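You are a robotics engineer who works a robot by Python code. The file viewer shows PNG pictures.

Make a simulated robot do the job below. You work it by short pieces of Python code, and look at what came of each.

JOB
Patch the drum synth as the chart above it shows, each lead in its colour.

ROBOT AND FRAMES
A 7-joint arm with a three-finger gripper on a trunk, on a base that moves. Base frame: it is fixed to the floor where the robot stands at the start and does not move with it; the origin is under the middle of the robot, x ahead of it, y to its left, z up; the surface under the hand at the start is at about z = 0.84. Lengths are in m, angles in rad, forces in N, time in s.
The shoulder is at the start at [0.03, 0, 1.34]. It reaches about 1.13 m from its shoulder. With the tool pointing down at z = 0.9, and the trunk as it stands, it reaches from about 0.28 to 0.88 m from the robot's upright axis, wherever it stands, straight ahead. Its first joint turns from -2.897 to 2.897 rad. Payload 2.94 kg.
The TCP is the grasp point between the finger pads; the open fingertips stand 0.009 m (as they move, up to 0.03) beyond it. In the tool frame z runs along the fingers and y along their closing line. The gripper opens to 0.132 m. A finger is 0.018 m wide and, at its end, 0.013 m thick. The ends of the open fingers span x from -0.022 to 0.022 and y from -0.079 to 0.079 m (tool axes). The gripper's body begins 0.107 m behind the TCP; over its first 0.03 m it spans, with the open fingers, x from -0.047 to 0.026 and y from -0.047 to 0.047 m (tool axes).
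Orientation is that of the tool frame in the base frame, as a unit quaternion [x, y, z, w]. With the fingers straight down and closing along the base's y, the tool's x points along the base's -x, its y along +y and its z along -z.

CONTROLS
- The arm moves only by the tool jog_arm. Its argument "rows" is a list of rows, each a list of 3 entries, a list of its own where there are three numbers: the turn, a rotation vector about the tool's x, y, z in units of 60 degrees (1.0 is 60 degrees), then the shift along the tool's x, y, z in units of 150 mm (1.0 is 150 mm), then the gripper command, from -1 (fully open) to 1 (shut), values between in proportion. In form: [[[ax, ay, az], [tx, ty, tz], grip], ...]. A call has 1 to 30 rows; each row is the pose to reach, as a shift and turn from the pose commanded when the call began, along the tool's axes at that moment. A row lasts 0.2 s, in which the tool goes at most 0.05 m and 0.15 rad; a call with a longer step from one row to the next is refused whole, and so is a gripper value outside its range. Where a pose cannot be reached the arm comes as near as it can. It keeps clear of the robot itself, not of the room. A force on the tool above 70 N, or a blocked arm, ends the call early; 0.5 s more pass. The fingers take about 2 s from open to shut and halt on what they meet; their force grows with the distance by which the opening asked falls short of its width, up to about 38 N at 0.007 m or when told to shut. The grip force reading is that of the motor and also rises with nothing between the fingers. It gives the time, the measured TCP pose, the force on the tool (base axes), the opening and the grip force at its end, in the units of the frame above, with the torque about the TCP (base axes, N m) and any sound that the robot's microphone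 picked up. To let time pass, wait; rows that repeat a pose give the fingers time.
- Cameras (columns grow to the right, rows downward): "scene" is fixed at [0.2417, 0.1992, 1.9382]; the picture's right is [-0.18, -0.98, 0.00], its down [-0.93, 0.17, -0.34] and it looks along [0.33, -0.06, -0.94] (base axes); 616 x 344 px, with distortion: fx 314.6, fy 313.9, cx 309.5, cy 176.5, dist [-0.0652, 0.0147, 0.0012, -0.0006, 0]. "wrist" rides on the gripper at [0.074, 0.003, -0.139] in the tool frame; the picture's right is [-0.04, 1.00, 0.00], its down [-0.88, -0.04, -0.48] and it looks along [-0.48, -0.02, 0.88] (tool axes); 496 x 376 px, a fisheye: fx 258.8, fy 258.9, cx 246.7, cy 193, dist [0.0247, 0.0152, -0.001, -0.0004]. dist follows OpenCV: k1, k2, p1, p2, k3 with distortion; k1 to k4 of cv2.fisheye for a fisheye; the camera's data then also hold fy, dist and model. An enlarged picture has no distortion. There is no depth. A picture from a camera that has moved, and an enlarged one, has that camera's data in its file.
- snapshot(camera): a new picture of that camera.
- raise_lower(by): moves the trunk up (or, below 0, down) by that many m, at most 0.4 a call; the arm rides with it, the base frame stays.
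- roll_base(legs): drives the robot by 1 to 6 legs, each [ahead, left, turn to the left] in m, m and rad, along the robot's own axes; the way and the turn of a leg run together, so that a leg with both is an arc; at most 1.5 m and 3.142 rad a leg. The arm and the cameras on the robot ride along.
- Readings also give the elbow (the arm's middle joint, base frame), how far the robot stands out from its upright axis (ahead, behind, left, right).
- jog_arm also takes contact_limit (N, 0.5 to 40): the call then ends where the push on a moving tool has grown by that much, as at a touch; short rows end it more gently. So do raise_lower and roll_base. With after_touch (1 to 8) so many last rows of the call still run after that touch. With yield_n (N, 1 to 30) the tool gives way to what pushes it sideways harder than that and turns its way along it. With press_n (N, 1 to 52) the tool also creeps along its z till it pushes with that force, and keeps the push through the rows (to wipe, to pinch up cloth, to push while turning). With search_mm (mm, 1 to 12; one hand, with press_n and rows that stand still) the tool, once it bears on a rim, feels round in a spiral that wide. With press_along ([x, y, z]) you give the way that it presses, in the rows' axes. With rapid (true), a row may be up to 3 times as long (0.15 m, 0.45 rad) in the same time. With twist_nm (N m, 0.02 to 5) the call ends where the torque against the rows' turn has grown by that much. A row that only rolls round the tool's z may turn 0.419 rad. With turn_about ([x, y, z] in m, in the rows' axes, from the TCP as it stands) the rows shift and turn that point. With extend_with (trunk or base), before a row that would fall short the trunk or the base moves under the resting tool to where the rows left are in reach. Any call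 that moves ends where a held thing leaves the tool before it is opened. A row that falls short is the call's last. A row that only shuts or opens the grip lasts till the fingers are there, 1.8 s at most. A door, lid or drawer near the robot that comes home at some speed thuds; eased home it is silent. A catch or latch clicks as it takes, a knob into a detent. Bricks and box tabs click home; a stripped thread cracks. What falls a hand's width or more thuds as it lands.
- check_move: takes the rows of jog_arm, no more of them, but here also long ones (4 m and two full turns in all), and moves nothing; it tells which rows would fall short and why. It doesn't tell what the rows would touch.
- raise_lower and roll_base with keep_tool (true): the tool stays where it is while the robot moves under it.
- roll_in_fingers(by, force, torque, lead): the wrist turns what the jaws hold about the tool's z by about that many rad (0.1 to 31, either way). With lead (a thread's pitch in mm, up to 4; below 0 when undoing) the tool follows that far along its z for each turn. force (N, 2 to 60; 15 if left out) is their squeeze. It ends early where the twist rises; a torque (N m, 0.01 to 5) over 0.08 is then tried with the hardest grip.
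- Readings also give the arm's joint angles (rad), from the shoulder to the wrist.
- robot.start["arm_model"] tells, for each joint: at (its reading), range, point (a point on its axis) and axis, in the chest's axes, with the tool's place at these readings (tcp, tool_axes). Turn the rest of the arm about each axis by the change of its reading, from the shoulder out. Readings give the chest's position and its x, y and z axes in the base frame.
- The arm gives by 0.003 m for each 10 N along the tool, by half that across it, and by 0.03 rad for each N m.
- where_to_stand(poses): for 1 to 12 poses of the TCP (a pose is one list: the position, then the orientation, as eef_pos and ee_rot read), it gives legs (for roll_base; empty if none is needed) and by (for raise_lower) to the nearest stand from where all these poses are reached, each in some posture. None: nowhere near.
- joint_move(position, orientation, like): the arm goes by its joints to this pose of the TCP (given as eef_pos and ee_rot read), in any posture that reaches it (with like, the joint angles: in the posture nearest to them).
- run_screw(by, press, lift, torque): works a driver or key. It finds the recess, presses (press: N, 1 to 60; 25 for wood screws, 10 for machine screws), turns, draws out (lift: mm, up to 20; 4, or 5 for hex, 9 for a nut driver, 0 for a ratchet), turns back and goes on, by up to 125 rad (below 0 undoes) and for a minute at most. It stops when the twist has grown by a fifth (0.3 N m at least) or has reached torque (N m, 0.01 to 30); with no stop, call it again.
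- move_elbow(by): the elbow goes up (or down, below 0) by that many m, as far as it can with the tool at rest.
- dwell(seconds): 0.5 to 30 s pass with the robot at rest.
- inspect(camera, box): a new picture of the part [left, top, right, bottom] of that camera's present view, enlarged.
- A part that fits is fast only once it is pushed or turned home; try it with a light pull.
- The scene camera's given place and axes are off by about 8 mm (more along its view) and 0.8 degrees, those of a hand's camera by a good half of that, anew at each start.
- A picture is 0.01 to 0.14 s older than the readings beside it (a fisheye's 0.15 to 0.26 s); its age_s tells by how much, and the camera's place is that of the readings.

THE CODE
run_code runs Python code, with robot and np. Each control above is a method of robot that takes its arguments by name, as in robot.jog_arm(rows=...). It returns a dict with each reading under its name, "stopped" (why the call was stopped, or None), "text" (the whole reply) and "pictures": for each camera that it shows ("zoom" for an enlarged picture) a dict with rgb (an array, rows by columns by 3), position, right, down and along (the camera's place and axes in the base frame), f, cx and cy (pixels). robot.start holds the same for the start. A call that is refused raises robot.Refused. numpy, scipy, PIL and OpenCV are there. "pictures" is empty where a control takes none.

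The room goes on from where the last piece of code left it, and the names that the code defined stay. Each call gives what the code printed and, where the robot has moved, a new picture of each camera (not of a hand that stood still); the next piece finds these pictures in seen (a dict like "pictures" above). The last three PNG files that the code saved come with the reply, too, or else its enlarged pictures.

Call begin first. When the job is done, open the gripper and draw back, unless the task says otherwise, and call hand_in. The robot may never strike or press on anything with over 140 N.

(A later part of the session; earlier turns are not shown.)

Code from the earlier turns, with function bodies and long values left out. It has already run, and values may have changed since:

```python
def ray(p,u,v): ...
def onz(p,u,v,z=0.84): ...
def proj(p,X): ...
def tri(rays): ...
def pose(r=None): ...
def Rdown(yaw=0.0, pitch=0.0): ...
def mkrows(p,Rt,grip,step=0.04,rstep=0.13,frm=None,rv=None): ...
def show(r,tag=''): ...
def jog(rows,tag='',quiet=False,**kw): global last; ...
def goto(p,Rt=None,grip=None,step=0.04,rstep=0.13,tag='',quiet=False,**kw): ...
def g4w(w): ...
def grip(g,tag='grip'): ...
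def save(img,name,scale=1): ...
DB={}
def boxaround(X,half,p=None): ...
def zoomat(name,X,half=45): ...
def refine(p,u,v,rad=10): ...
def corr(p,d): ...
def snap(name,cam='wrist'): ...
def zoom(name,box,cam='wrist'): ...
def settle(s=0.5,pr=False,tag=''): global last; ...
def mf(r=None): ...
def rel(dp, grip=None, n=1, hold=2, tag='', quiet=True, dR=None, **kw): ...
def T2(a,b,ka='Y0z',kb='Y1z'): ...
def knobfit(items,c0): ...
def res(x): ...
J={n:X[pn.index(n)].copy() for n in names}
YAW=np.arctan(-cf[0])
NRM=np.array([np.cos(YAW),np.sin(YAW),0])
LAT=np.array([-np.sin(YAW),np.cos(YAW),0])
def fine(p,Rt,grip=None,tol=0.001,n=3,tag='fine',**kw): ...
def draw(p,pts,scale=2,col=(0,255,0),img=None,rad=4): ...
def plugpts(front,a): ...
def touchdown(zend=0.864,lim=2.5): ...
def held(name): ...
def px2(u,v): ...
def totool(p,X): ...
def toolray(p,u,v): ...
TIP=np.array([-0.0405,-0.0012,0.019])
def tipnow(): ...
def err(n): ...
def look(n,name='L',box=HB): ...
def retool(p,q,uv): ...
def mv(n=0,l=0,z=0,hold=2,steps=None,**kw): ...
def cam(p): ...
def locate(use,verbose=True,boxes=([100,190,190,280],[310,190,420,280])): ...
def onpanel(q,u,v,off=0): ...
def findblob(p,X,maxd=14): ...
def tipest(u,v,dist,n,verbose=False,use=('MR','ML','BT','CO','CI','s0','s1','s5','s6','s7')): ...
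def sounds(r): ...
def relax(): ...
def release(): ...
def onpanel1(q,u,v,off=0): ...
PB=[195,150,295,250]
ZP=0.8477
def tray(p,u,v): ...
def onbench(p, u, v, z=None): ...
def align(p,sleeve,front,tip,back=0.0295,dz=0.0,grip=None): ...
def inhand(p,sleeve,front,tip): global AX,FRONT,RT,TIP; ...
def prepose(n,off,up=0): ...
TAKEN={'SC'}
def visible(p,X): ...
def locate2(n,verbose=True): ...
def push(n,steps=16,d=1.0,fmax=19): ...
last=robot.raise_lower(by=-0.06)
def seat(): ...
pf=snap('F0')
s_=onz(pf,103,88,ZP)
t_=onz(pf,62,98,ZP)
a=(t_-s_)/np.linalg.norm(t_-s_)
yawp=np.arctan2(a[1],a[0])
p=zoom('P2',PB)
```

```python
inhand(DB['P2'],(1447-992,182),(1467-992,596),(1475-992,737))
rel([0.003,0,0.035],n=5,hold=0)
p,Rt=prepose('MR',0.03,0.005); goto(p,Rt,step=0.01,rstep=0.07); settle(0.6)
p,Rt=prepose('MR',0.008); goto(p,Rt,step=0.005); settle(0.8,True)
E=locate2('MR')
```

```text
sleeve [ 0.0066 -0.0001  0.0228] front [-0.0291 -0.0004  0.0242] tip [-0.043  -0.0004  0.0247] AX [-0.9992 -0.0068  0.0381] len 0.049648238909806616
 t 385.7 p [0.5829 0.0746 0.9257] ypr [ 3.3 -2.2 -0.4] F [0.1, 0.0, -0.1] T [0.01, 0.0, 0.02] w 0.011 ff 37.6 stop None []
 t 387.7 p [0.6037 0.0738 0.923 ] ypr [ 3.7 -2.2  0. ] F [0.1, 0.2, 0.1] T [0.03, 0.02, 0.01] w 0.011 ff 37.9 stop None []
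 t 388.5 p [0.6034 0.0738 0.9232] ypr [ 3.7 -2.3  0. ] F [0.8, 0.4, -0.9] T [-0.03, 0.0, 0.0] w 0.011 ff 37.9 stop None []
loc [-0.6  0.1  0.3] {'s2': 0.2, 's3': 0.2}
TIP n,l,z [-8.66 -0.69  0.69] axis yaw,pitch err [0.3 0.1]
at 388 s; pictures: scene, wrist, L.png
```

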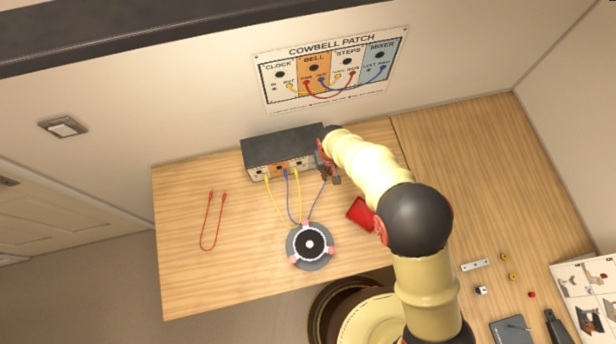

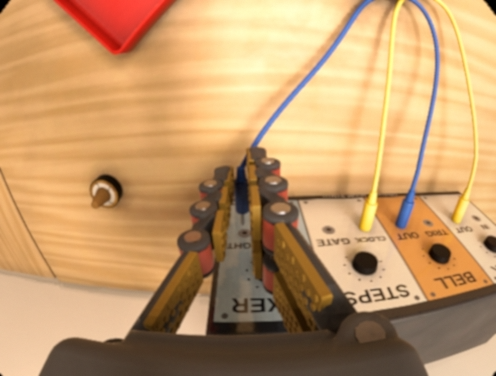

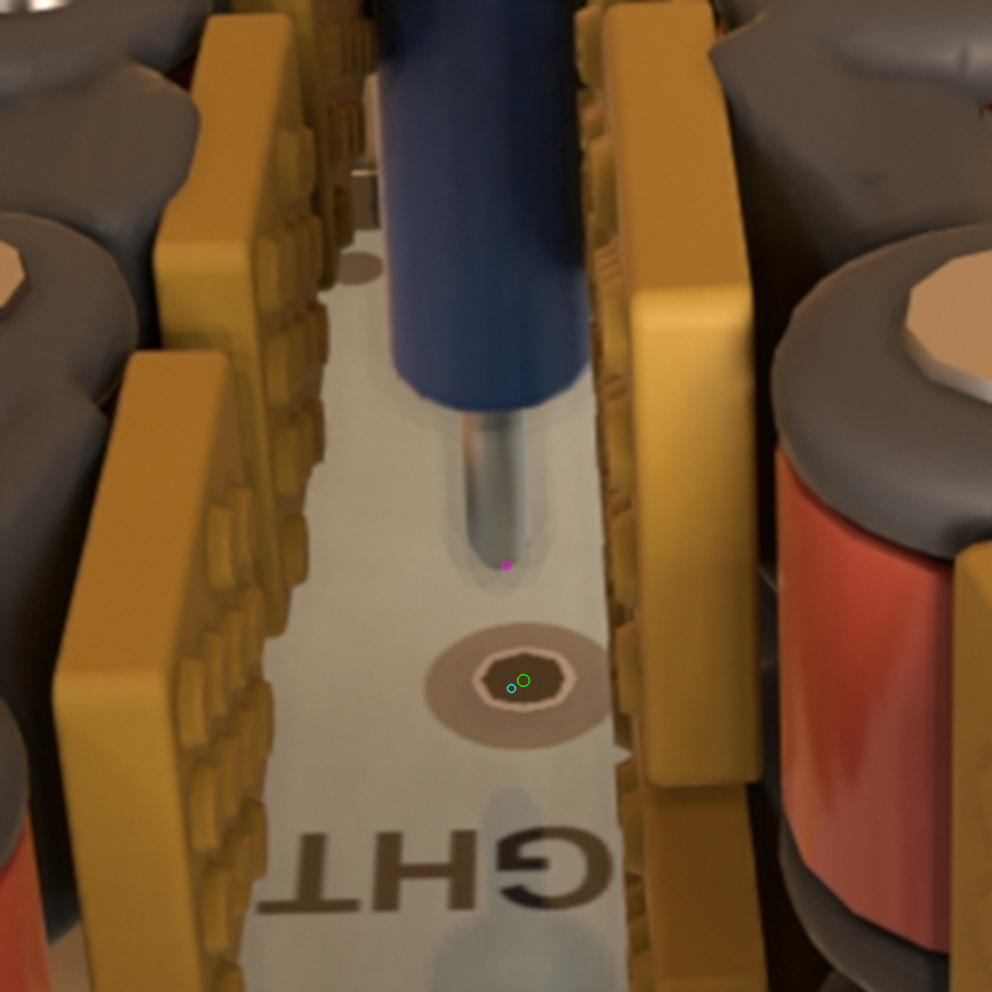

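```python
TIP[1]-=0.0003
mv(6.3,1.0,-0.5); settle(0.6,True); E=locate2('MR')
```

```text
t 390.3 p [0.6097 0.0751 0.9235] ypr [ 3.7 -2.3  0. ] F [-0.5, -0.3, 0.0] T [0.0, -0.02, -0.02] w 0.011 ff 37.4 stop None []
loc [ 0.2 -1.   0.4] {'s2': 0.1, 's3': 0.1}
TIP n,l,z [-2.39 -0.63  0.8 ] axis yaw,pitch err [0.3 0.1]
at 390 s; pictures: scene, wrist, L.png
```

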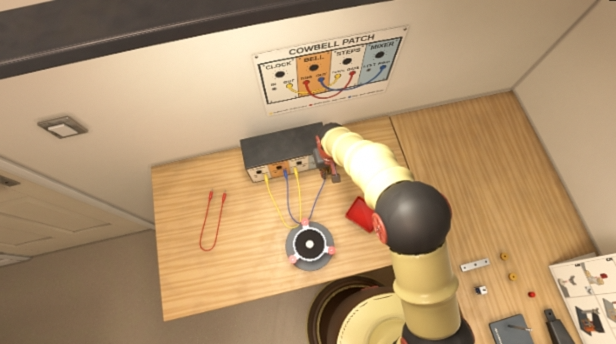

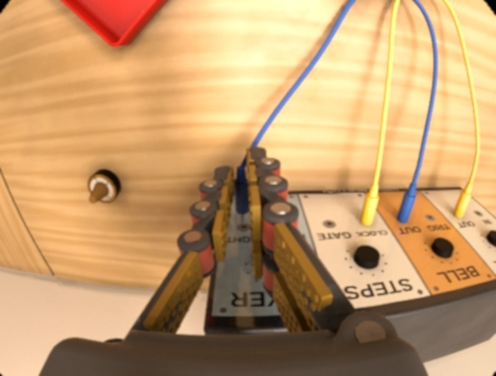

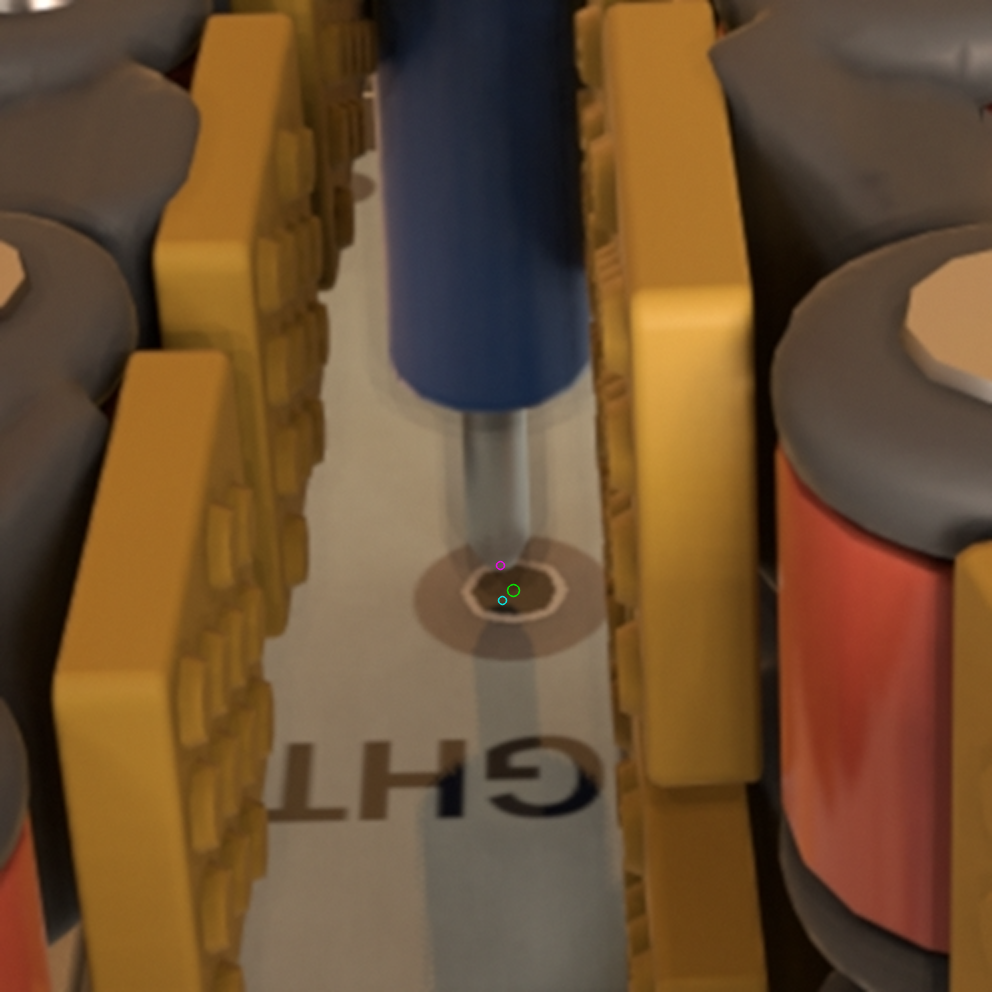

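```python
mv(0,0.6,-0.1)
r=mv(7,0,0,hold=0,steps=14,contact_limit=5); settle(0.5,True); print(mf()); E=locate2('MR')
if E[0]>2.5:
    sn=push('MR')
    if sn is not None: seat()
    E=locate2('MR')
```

```text
t 394.5 p [0.616  0.075  0.9225] ypr [ 3.8 -2.2  0.2] F [-3.3, 1.5, 3.1] T [0.05, -0.07, 0.04] w 0.011 ff 38.0 stop None []
[-3.46  1.58  3.01]
loc [ 0.1 -0.8  1.2] {'s2': 0.1, 's3': 0.1}
TIP n,l,z [3.59 0.15 0.97] axis yaw,pitch err [0.4 0.2]
0 [ 4.3 -0.4  1.4] F [-4.1  1.8  2.9] []
1 [ 4.6 -0.4  1.4] F [-4.6  2.2  3.4] []
2 [6.7 0.3 0.7] F [-2.4  1.4  1.2] []
3 [7.  0.3 0.7] F [-3.5  1.6  0.5] []
4 [8.  1.  0.2] F [-5.5  0.4  0.8] []
5 [8.4 1.  0.3] F [-6.5 -1.   1.3] []
6 [8.8 0.7 1.2] F [-7.8 -0.8  1.3] []
7 [8.6 0.5 0.3] F [-10.   -0.2   1.6] []
8 [9.6 1.2 0.5] F [-11.8   0.6   2.9] []
9 [9.9 1.2 0.4] F [-12.4   1.2   3.5] []
10 [13.5  0.8  0.4] F [-8.3 -0.9  2.3] ['heard: snap']
11 [13.5  0.9  0.4] F [-7.  -0.9 -0.1] []
12 [13.7  0.9  0.5] F [-9.  -0.   0.6] []
seat [-8.8  0.1  0.5] []
seat [-10.9   0.6   1.3] []
seat [-14.2   1.3   1.3] []
loc [-0.2  0.3  0.1] {'s2': 0.0, 's3': 0.0}
TIP n,l,z [13.63  0.07  1.09] axis yaw,pitch err [ 0.5 -0.8]
at 409 s; pictures: scene, wrist, L.png
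```

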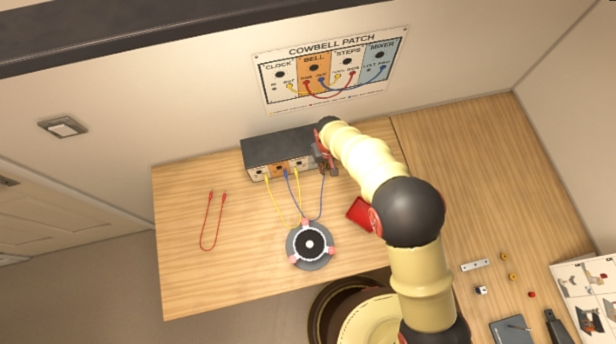

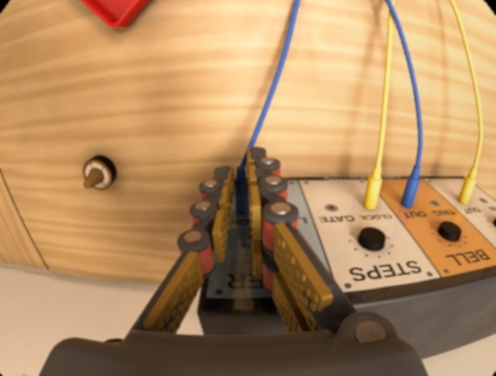

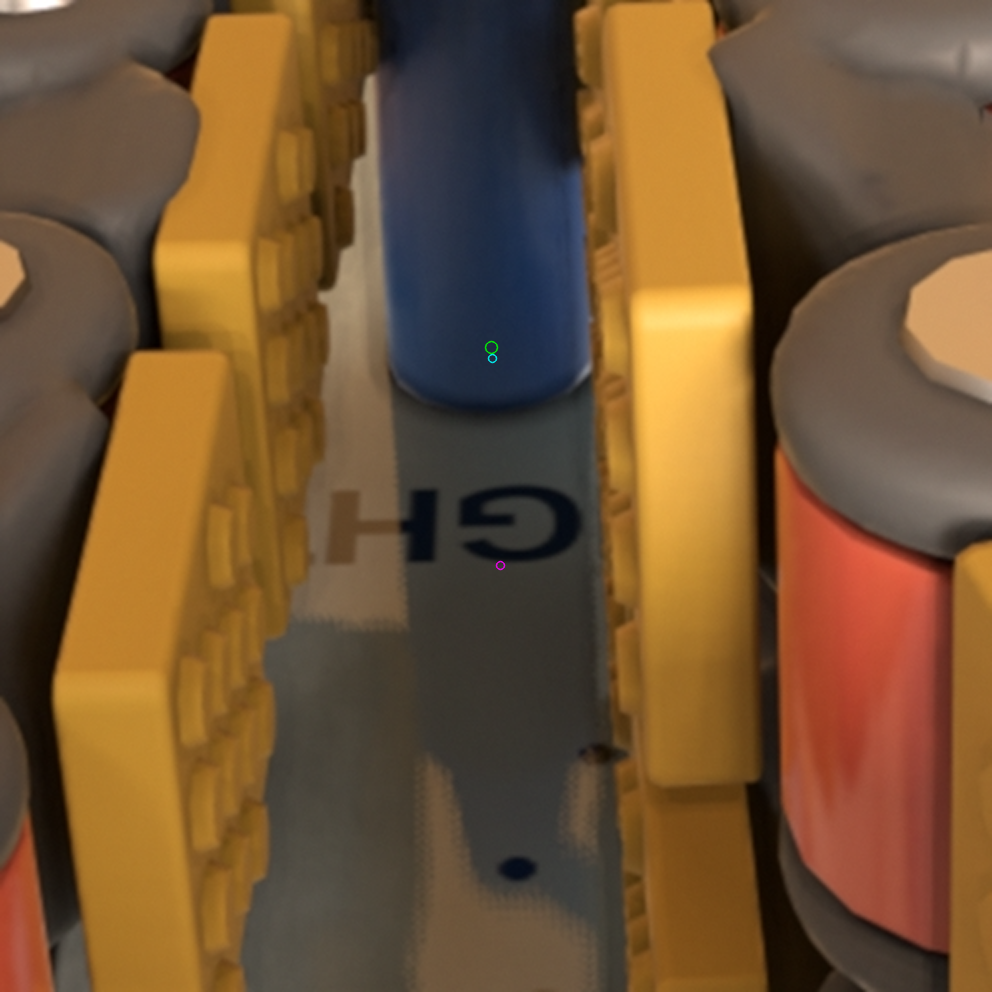

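```python
TAKEN.add('MR')
def relax():
    for i in range(6):
        f=mf(); fn,fl,fz=f@NRM,f@LAT,f[2]
        if fn>-3.0: break
        mv(np.clip(fn*0.2,-1.5,1.5),np.clip(fl*0.1,-.4,.4),np.clip(fz*0.1,-.4,.4)+0.2,hold=3); print('relax',np.round([mf()@NRM,mf()@LAT,mf()[2]],1),sounds(last))
relax(); release()
goto([0.56,0.17,1.02],Rdown(YAW),grip=g4w(0.12),quiet=True); settle(0.8,True)
snap('R1'); zoomat('R1z',[J['MR'],J['CO'],J['SC']-NRM*0.05],half=60); save(DB['R1z']['rgb'],'b.png',2)
goto([0.57,0.44,1.0],Rdown(0,np.radians(2)),grip=g4w(0.05),quiet=True)
goto([0.59,0.447,0.92],Rdown(np.radians(-3),np.radians(2)),grip=g4w(0.03),step=0.02,quiet=True); settle(0.8,True)
p=zoom('P0',[185,110,305,230]); save(p['rgb'],'a.png',2)
```

```text
relax [-12.5   1.3   1.4] []
relax [-9.6  0.9  0.5] []
relax [-4.5 -0.6 -2.8] []
relax [-2.1 -0.2 -4.6] []
grip t 414.4 p [0.626  0.0768 0.9243] ypr [ 3.7 -1.7 -0.2] F [-0.1, 0.1, 0.1] T [-0.04, 0.0, 0.01] w 0.0185 ff 0.0 stop None []
 t 419.7 p [0.5591 0.1696 1.0203] ypr [ 3.  -0.2 -0.3] F [0.1, 0.3, -0.5] T [-0.03, 0.0, 0.01] w 0.1204 ff 0.1 stop None []
 t 425.2 p [0.5898 0.4458 0.9226] ypr [-3.3 -2.1 -0.4] F [-0.7, 0.1, -0.6] T [-0.02, 0.01, 0.0] w 0.0305 ff 0.1 stop None []
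at 425 s; pictures: scene, wrist, b.png, a.png
```

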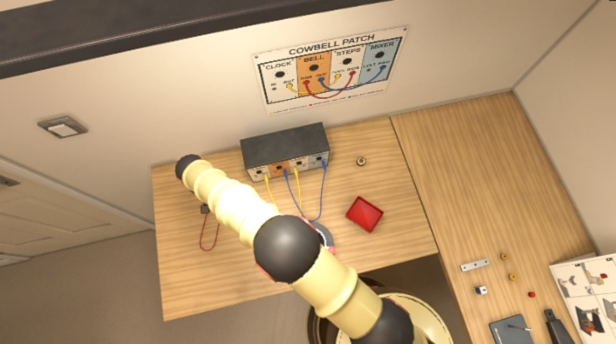

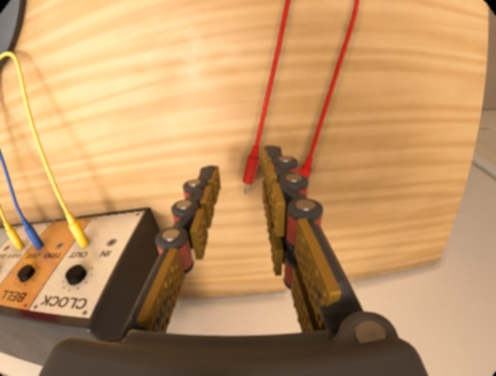

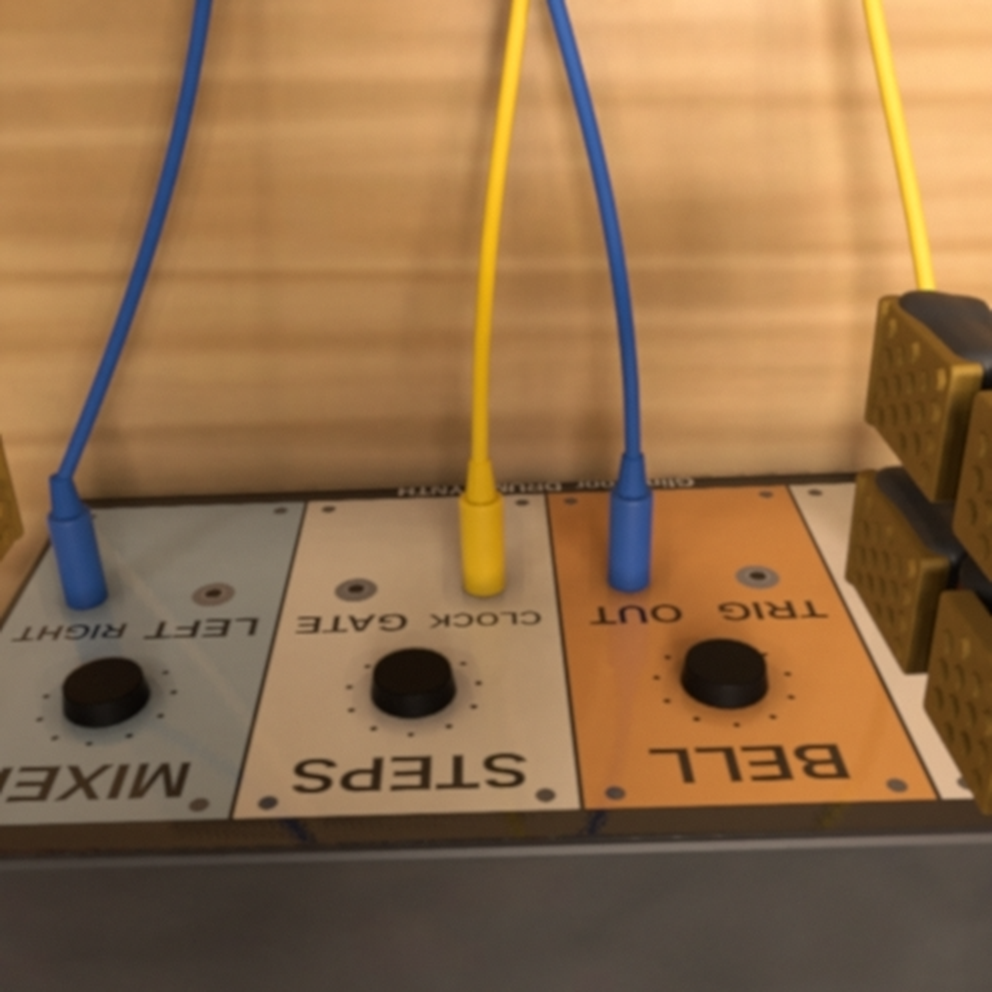

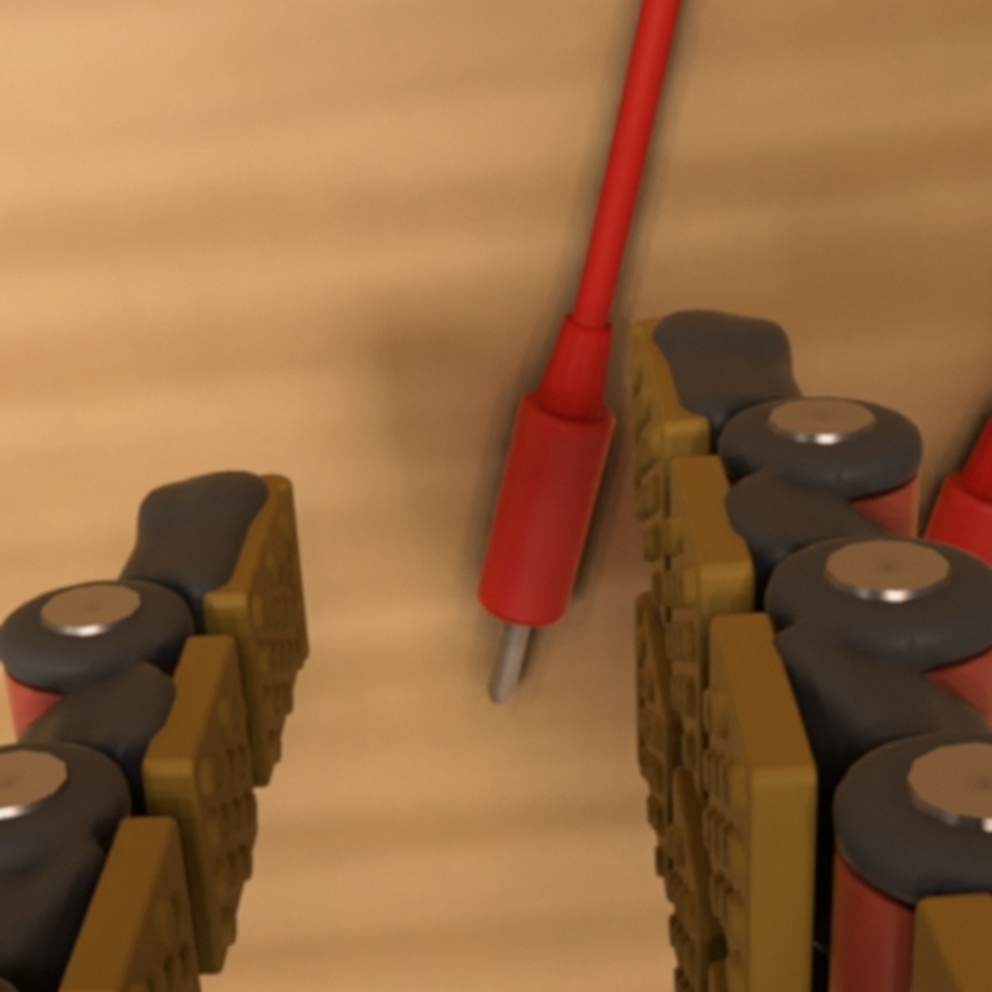

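```python
align(p,(588,322),(522,602),(498,698),dz=-0.033,grip=g4w(0.026)); settle(0.5,True)
p=zoom('P0',PB); save(p['rgb'],'a.png',2)
```

```text
len 0.0493 0.0357 dyaw -14.2 shift [  3.7  10.5 -33. ]
 t 427.8 p [0.5957 0.4583 0.8887] ypr [-17.1  -2.   -0.3] F [-0.4, 0.5, 0.1] T [-0.03, -0.03, -0.01] w 0.0263 ff 0.2 stop None []
at 428 s; pictures: scene, wrist, a.png
```

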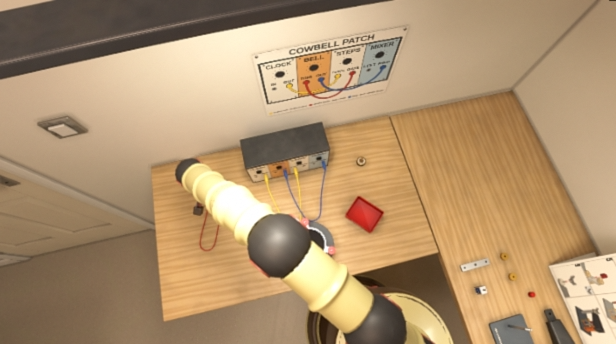

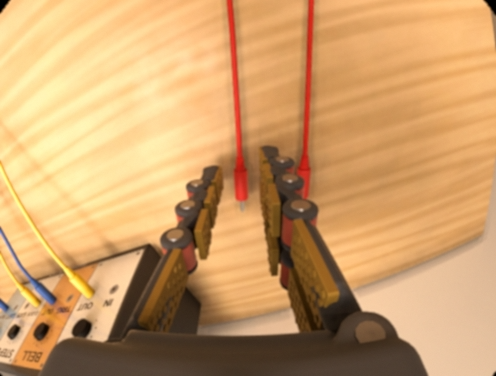

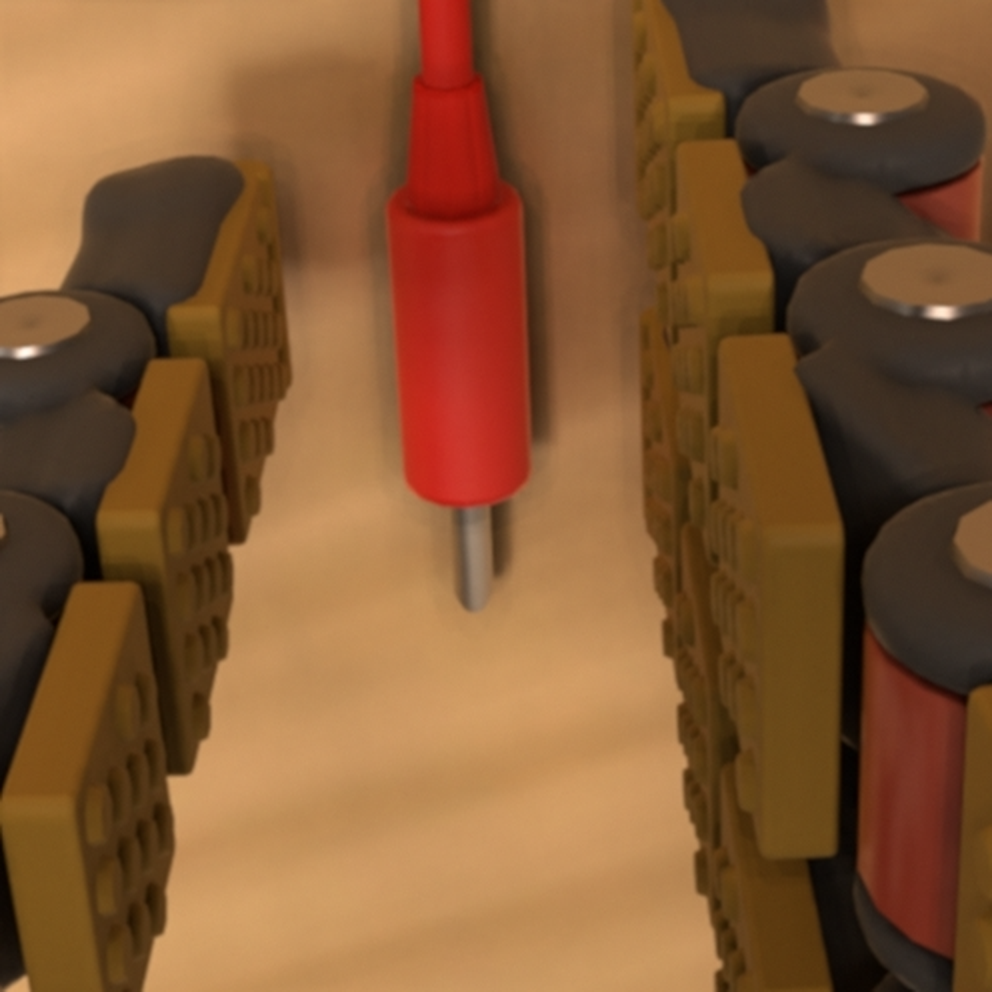

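```python
align(p,(448,81),(467,473),(475,608),dz=-0.005)
touchdown(); rel([0,0,0.0005],hold=2); show(last)
p=zoom('P1',PB)
grip(g4w(0.015)); grip(1.0); settle(0.5,True)
p=zoom('P2',PB); save(p['rgb'],'a.png',2)
```

```text
len 0.0495 0.0357 dyaw -0.4 shift [-1.  -0.9 -5. ]
 t 432.4 p [0.5946 0.4558 0.8702] ypr [-17.6  -2.   -0.3] F [-0.1, -0.8, 0.9] T [0.01, -0.01, 0.01] w 0.0263 ff 0.0 stop stopped in row 9: the force on the tool changed by as much as was asked; the commanded pose now lies on the row's line, as far along as the tool got []
 t 433.1 p [0.5946 0.4559 0.8702] ypr [-17.6  -2.   -0.3] F [0.9, -0.5, 0.8] T [0.02, 0.0, -0.03] w 0.026 ff 0.0 stop None []
grip t 434.1 p [0.5943 0.4561 0.87  ] ypr [-17.7  -2.2  -0.2] F [-0.5, -1.0, 0.0] T [-0.01, 0.01, 0.02] w 0.0156 ff 0.1 stop None []
grip t 435.5 p [0.5942 0.4562 0.8699] ypr [-17.7  -2.2   0.1] F [0.8, 0.3, -0.6] T [0.01, 0.01, 0.0] w 0.0108 ff 37.9 stop None []
 t 436.0 p [0.5943 0.4562 0.8699] ypr [-17.7  -2.2   0.1] F [0.8, -0.9, -0.3] T [-0.04, -0.01, -0.01] w 0.0108 ff 38.3 stop None []
at 436 s; pictures: scene, wrist, a.png
```

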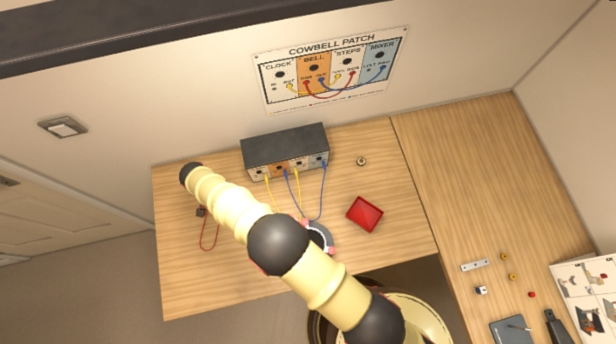

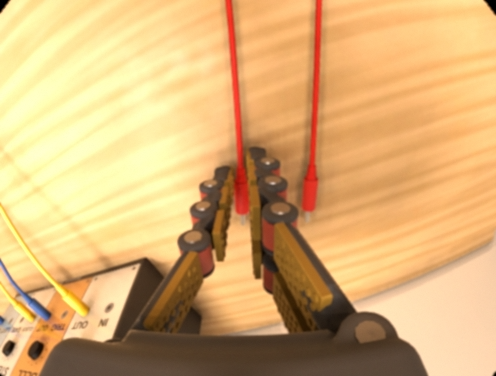

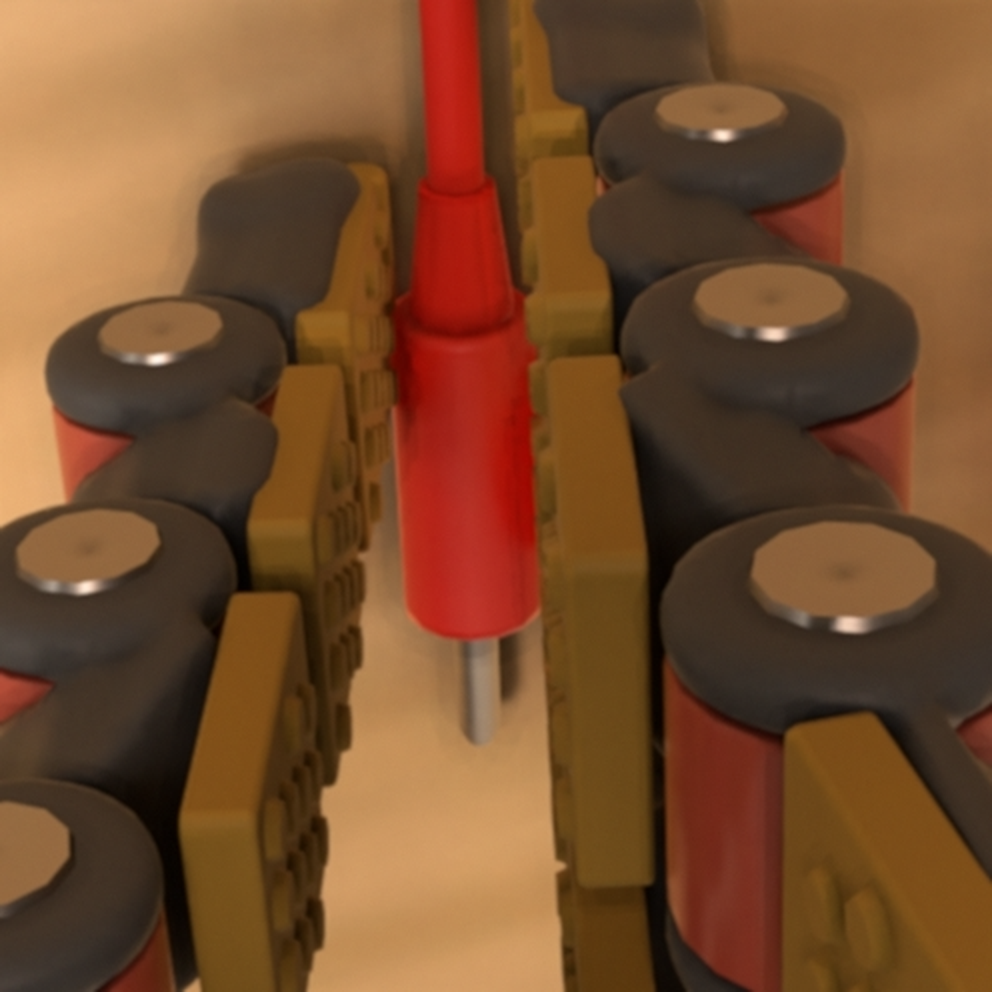

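```python
inhand(DB['P2'],(457,186),(474,603),(481,742))
rel([0,0,0.03],n=4,hold=0)
goto([0.585,0.42,0.965],RT,step=0.012,rstep=0.06,quiet=True)
p,Rt=prepose('BT',0.018,0.04); goto(p,Rt,step=0.012); settle(0.8,True)
held('P3'); zoom('S1',[190,150,340,270],'scene'); save(DB['S1']['rgb'],'b.png',1.5)
```

```text
sleeve [0.0067 0.0001 0.0219] front [-0.0292 -0.0005  0.0233] tip [-0.0429 -0.0006  0.0238] AX [-0.9992 -0.0131  0.0381] len 0.04955670239759512
 t 442.4 p [0.587  0.2473 0.9613] ypr [ 3.9 -2.2 -0.1] F [0.2, 0.4, 0.4] T [0.02, 0.01, -0.01] w 0.0108 ff 37.5 stop None []
 t 443.3 p [0.5869 0.2478 0.9611] ypr [ 3.8 -1.9 -0.2] F [0.1, 0.2, 0.0] T [-0.02, -0.01, -0.02] w 0.0108 ff 37.9 stop None []
at 444 s; pictures: scene, wrist, b.png
```

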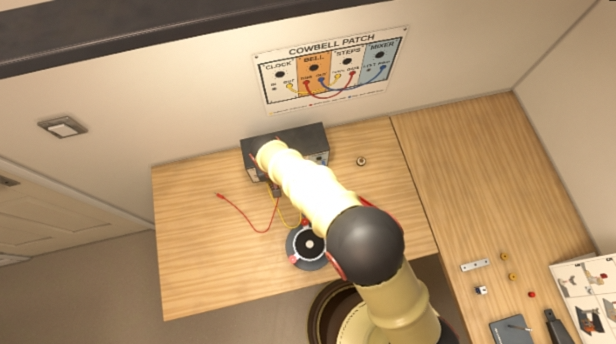

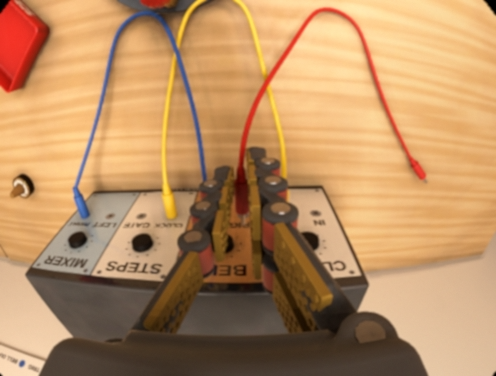

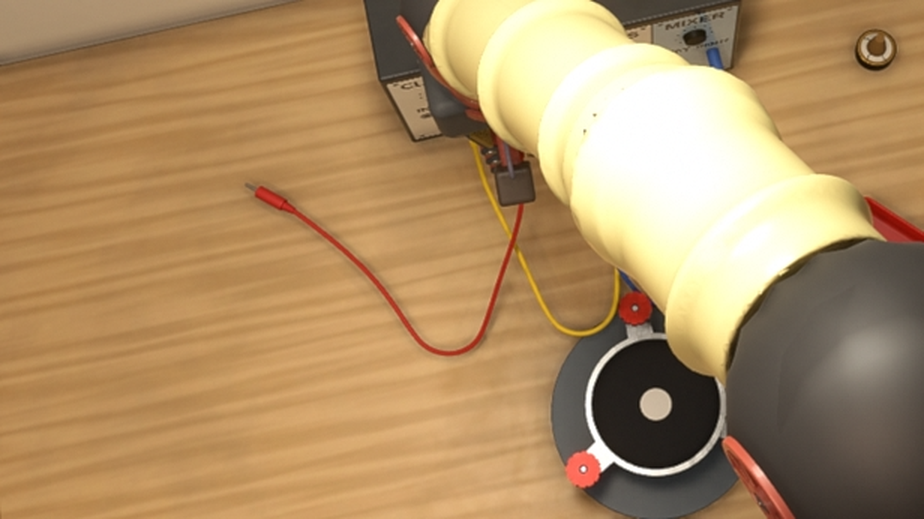

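```python
p,Rt=prepose('BT',0.012,0.015); goto(p,Rt,step=0.006,contact_limit=5)
p,Rt=prepose('BT',0.008); goto(p,Rt,step=0.004,contact_limit=5); settle(0.8,True)
E=locate2('BT')
```

```text
t 448.6 p [0.5927 0.2481 0.9365] ypr [ 3.8 -2.2  0.4] F [0.8, -0.9, -0.9] T [-0.01, -0.02, 0.01] w 0.0108 ff 37.6 stop None []
 t 450.0 p [0.5938 0.2464 0.9219] ypr [ 3.8 -2.2  0.4] F [-0.2, -0.5, 0.4] T [0.01, -0.01, 0.03] w 0.0108 ff 38.1 stop None []
 t 450.9 p [0.593  0.2457 0.9233] ypr [ 3.8 -2.2  0.4] F [0.5, 0.0, -0.6] T [-0.01, 0.01, 0.01] w 0.0108 ff 37.6 stop None []
loc [-0.5 -0.8 -0.7] {'s3': 0.1, 's2': 0.1, 's1': 0.2, 's7': 0.0}
TIP n,l,z [-10.18  -0.64   0.97] axis yaw,pitch err [ 0.1 -0.1]
at 452 s; pictures: scene, wrist, L.png
```

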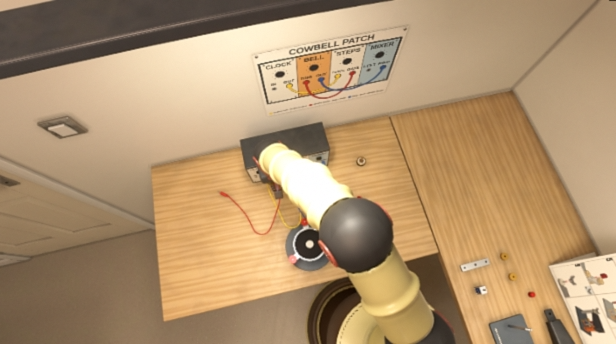

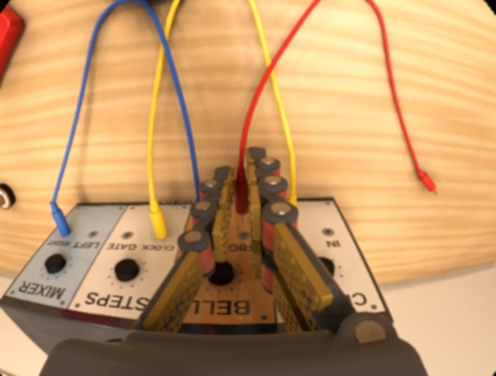

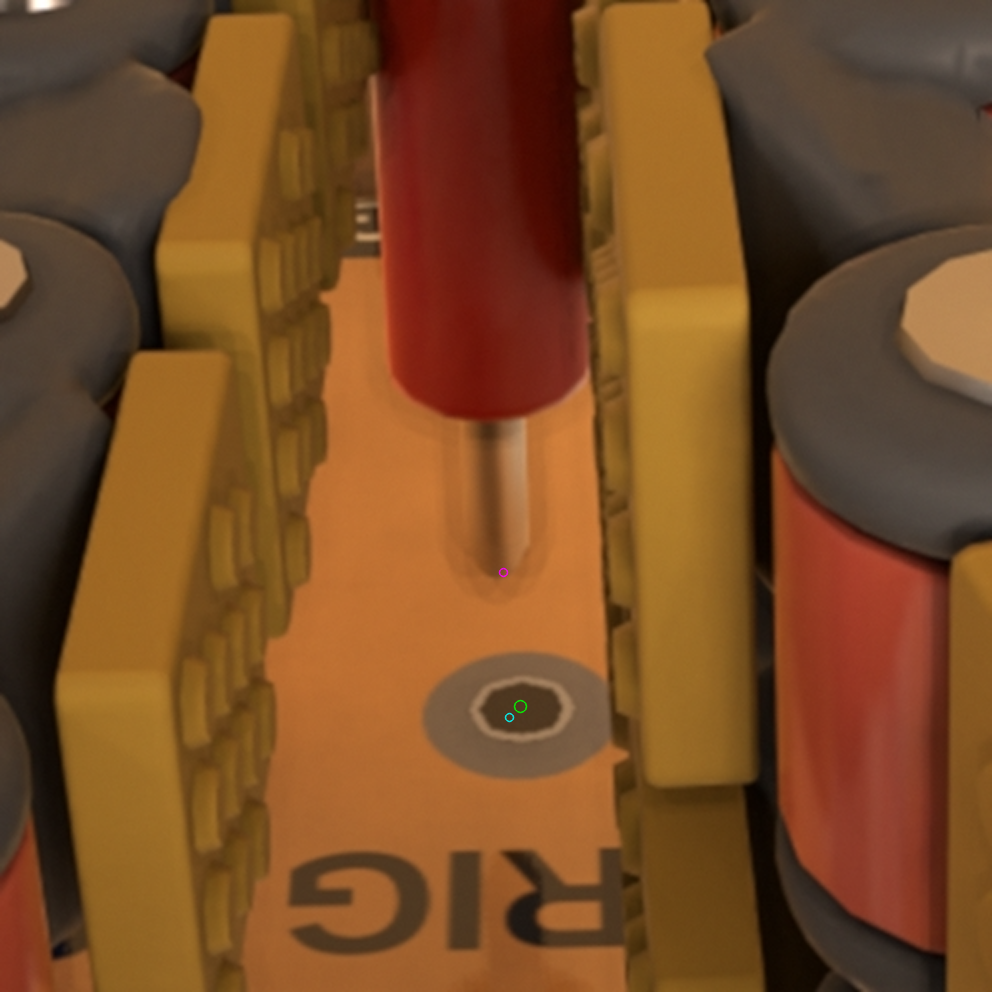

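```python
TIP[1]-=0.0003
mv(7.5,1.0,-0.7); settle(0.6,True); E=locate2('BT')
```

```text
t 456.8 p [0.6021 0.2461 0.9206] ypr [ 3.8 -2.2  0.4] F [0.2, 0.1, -0.3] T [0.01, 0.02, -0.01] w 0.0108 ff 38.0 stop None []
loc [-0.   0.2  1. ] {'s3': 0.1, 's2': 0.2, 's1': 0.2, 's7': 0.1}
TIP n,l,z [-2.44 -1.02 -0.28] axis yaw,pitch err [ 0.1 -0.2]
at 457 s; pictures: scene, wrist, L.png
```

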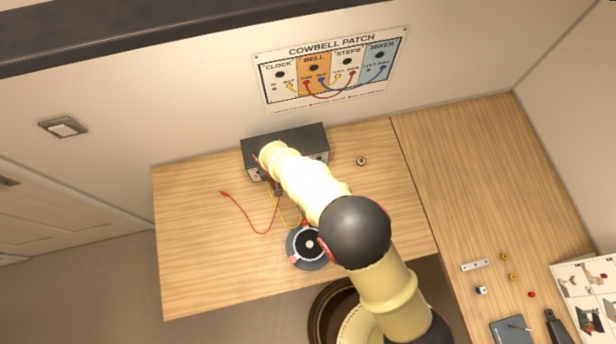

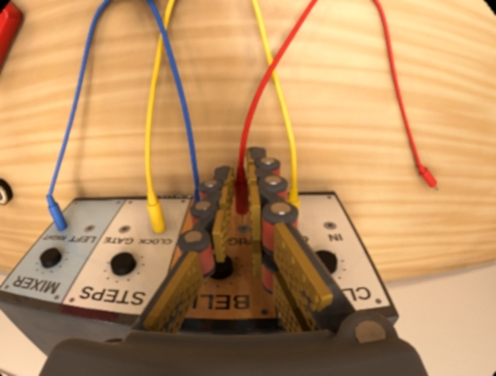

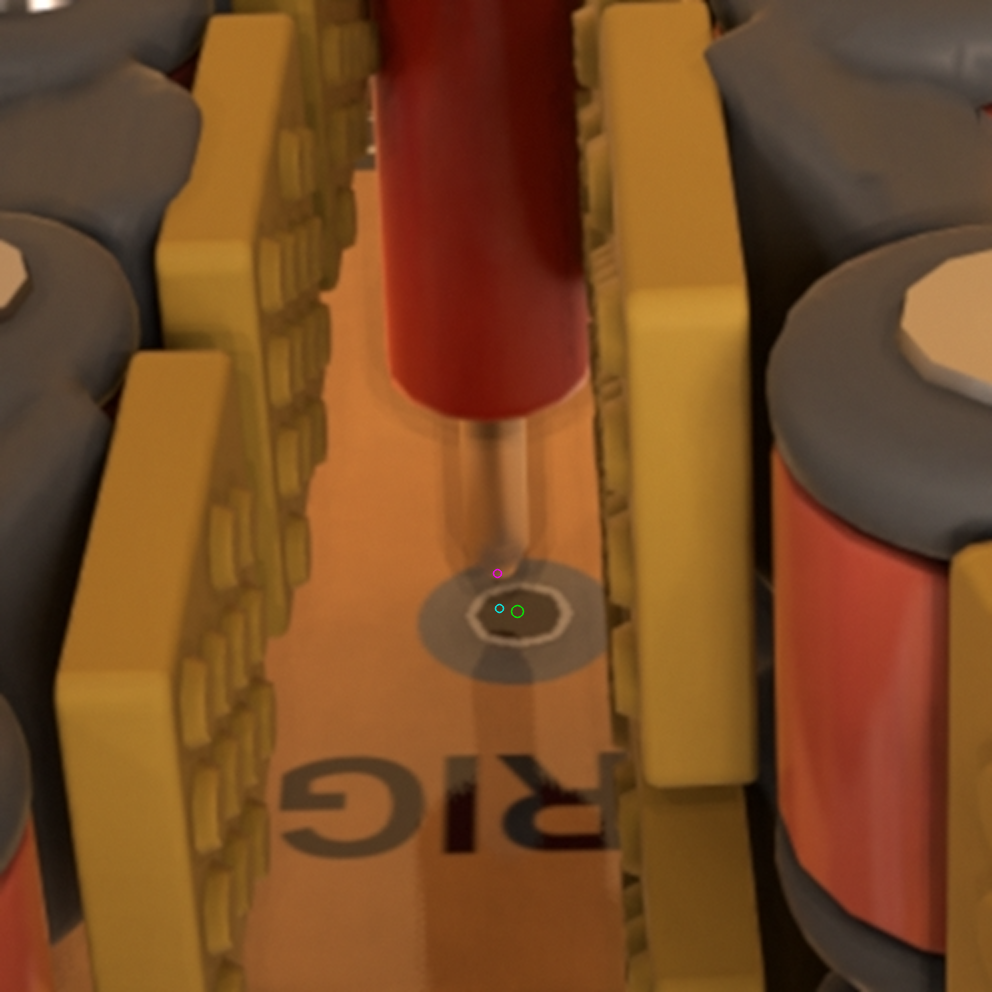

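```python
mv(0.5,1.1,0.7); settle(0.6,True); E=locate2('BT')
```

```text
t 458.1 p [0.6015 0.2462 0.9235] ypr [ 3.8 -2.2  0.4] F [-0.4, -0.6, 1.2] T [0.02, 0.03, 0.02] w 0.0108 ff 37.7 stop None []
loc [-0.4 -0.3 -0.1] {'s3': 0.2, 's2': 0.2, 's1': 0.2, 's7': 0.0}
TIP n,l,z [-2.41  0.17  0.87] axis yaw,pitch err [ 0.1 -0. ]
at 458 s; pictures: scene, wrist, L.png
```

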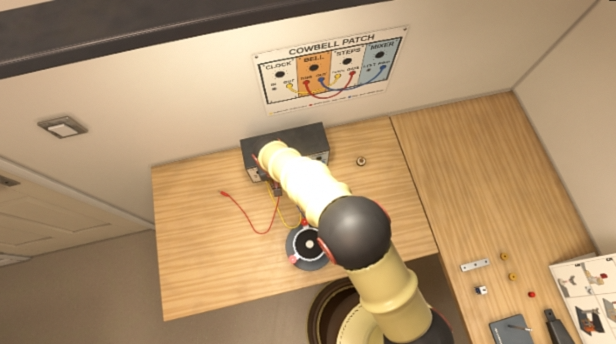

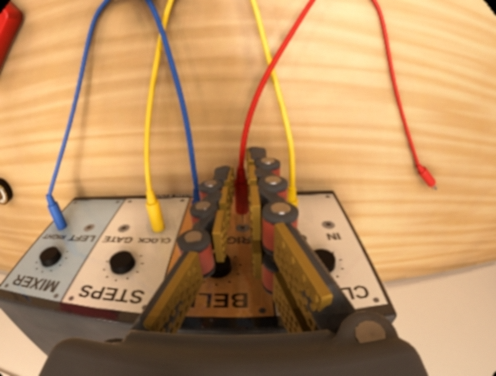

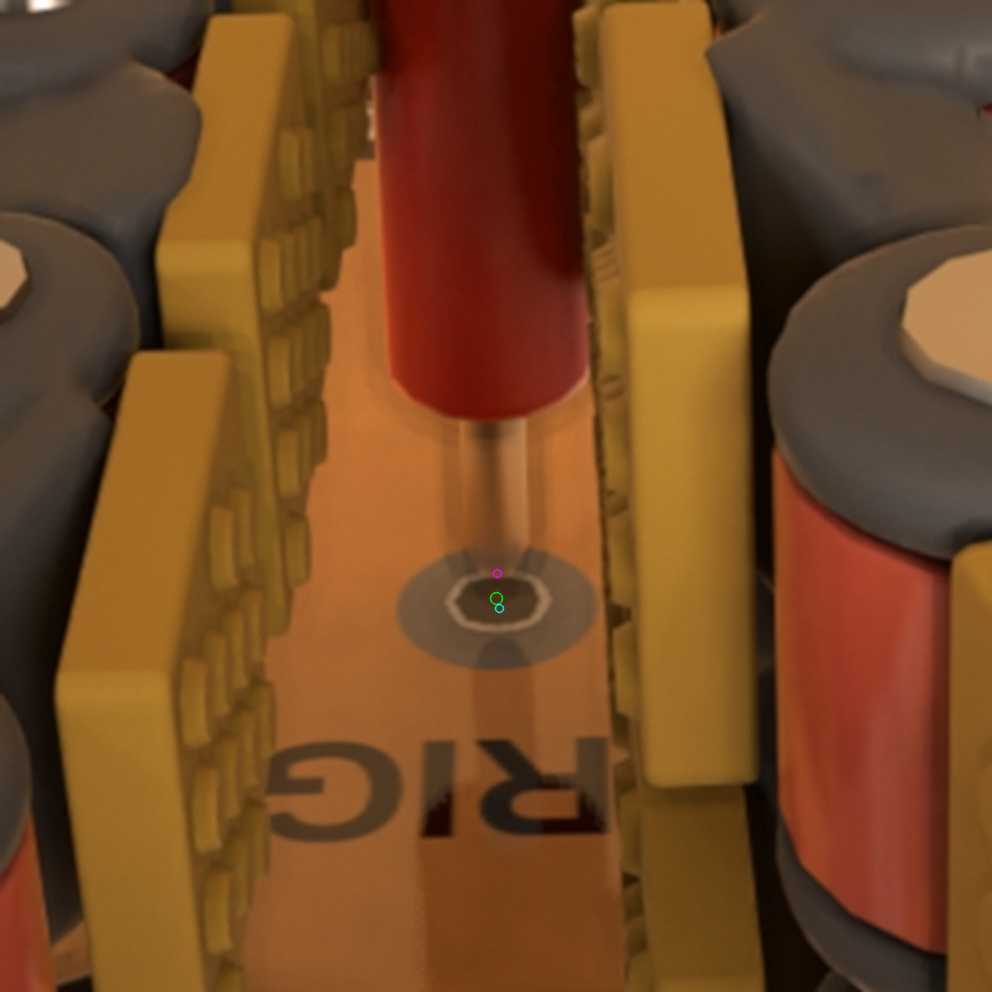

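```python
r=mv(7.5,0,-0.3,hold=0,steps=15,contact_limit=5); settle(0.5,True); print(mf()); E=locate2('BT')
if E[0]>2.5:
    sn=push('BT')
    if sn is not None: seat()
    E=locate2('BT')
```

```text
t 461.8 p [0.6081 0.2482 0.923 ] ypr [ 3.3 -2.2 -0.1] F [-1.9, -1.4, -0.6] T [-0.05, 0.11, -0.08] w 0.0108 ff 37.9 stop None []
[-2.58 -0.55  0.34]
loc [-0.5 -1.1 -1.1] {'s3': 0.8, 's2': 0.2, 's1': 0.2, 's7': 0.1}
TIP n,l,z [3.89 0.25 0.3 ] axis yaw,pitch err [-0.1  0.1]
0 [4.2 0.8 0.6] F [-4.  -0.   0.2] []
1 [ 8.9 -0.   0.8] F [-2.7 -0.7 -0.4] []
2 [ 9.3 -0.1  0.8] F [-3.8  0.3  0.4] []
3 [9.  0.4 0.9] F [-4.6  1.1  0.3] []
4 [ 8.6 -0.9  0.6] F [-6.6 -0.2  1. ] []
5 [ 8.9 -0.9  0.6] F [-7.3  0.9  1.1] []
6 [10.3  1.6  0.6] F [-8.9 -0.2  2.8] []
7 [9.9 0.4 0.2] F [-10.5  -0.6   3.5] []
8 [10.1  0.4  0.2] F [-11.3  -0.2   2.6] []
9 [10.2  0.4  0.2] F [-11.6  -0.4   2.2] []
10 [14.4  0.2 -0.2] F [-8.9  0.2  1.9] ['heard: snap']
11 [13.9 -0.3 -0.5] F [-9.  -0.2  0.5] []
seat [-9.4 -0.5  1.6] []
seat [-10.4   0.5   0.4] []
seat [-13.2   0.5   0.7] []
drop s4 20.2
loc [-1.1  0.7  0.3] {'s3': 0.1, 's2': 0.2, 's1': 0.2, 's7': 0.0}
TIP n,l,z [14.24  0.07 -0.1 ] axis yaw,pitch err [-0.3 -0.6]
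at 475 s; pictures: scene, wrist, L.png
```

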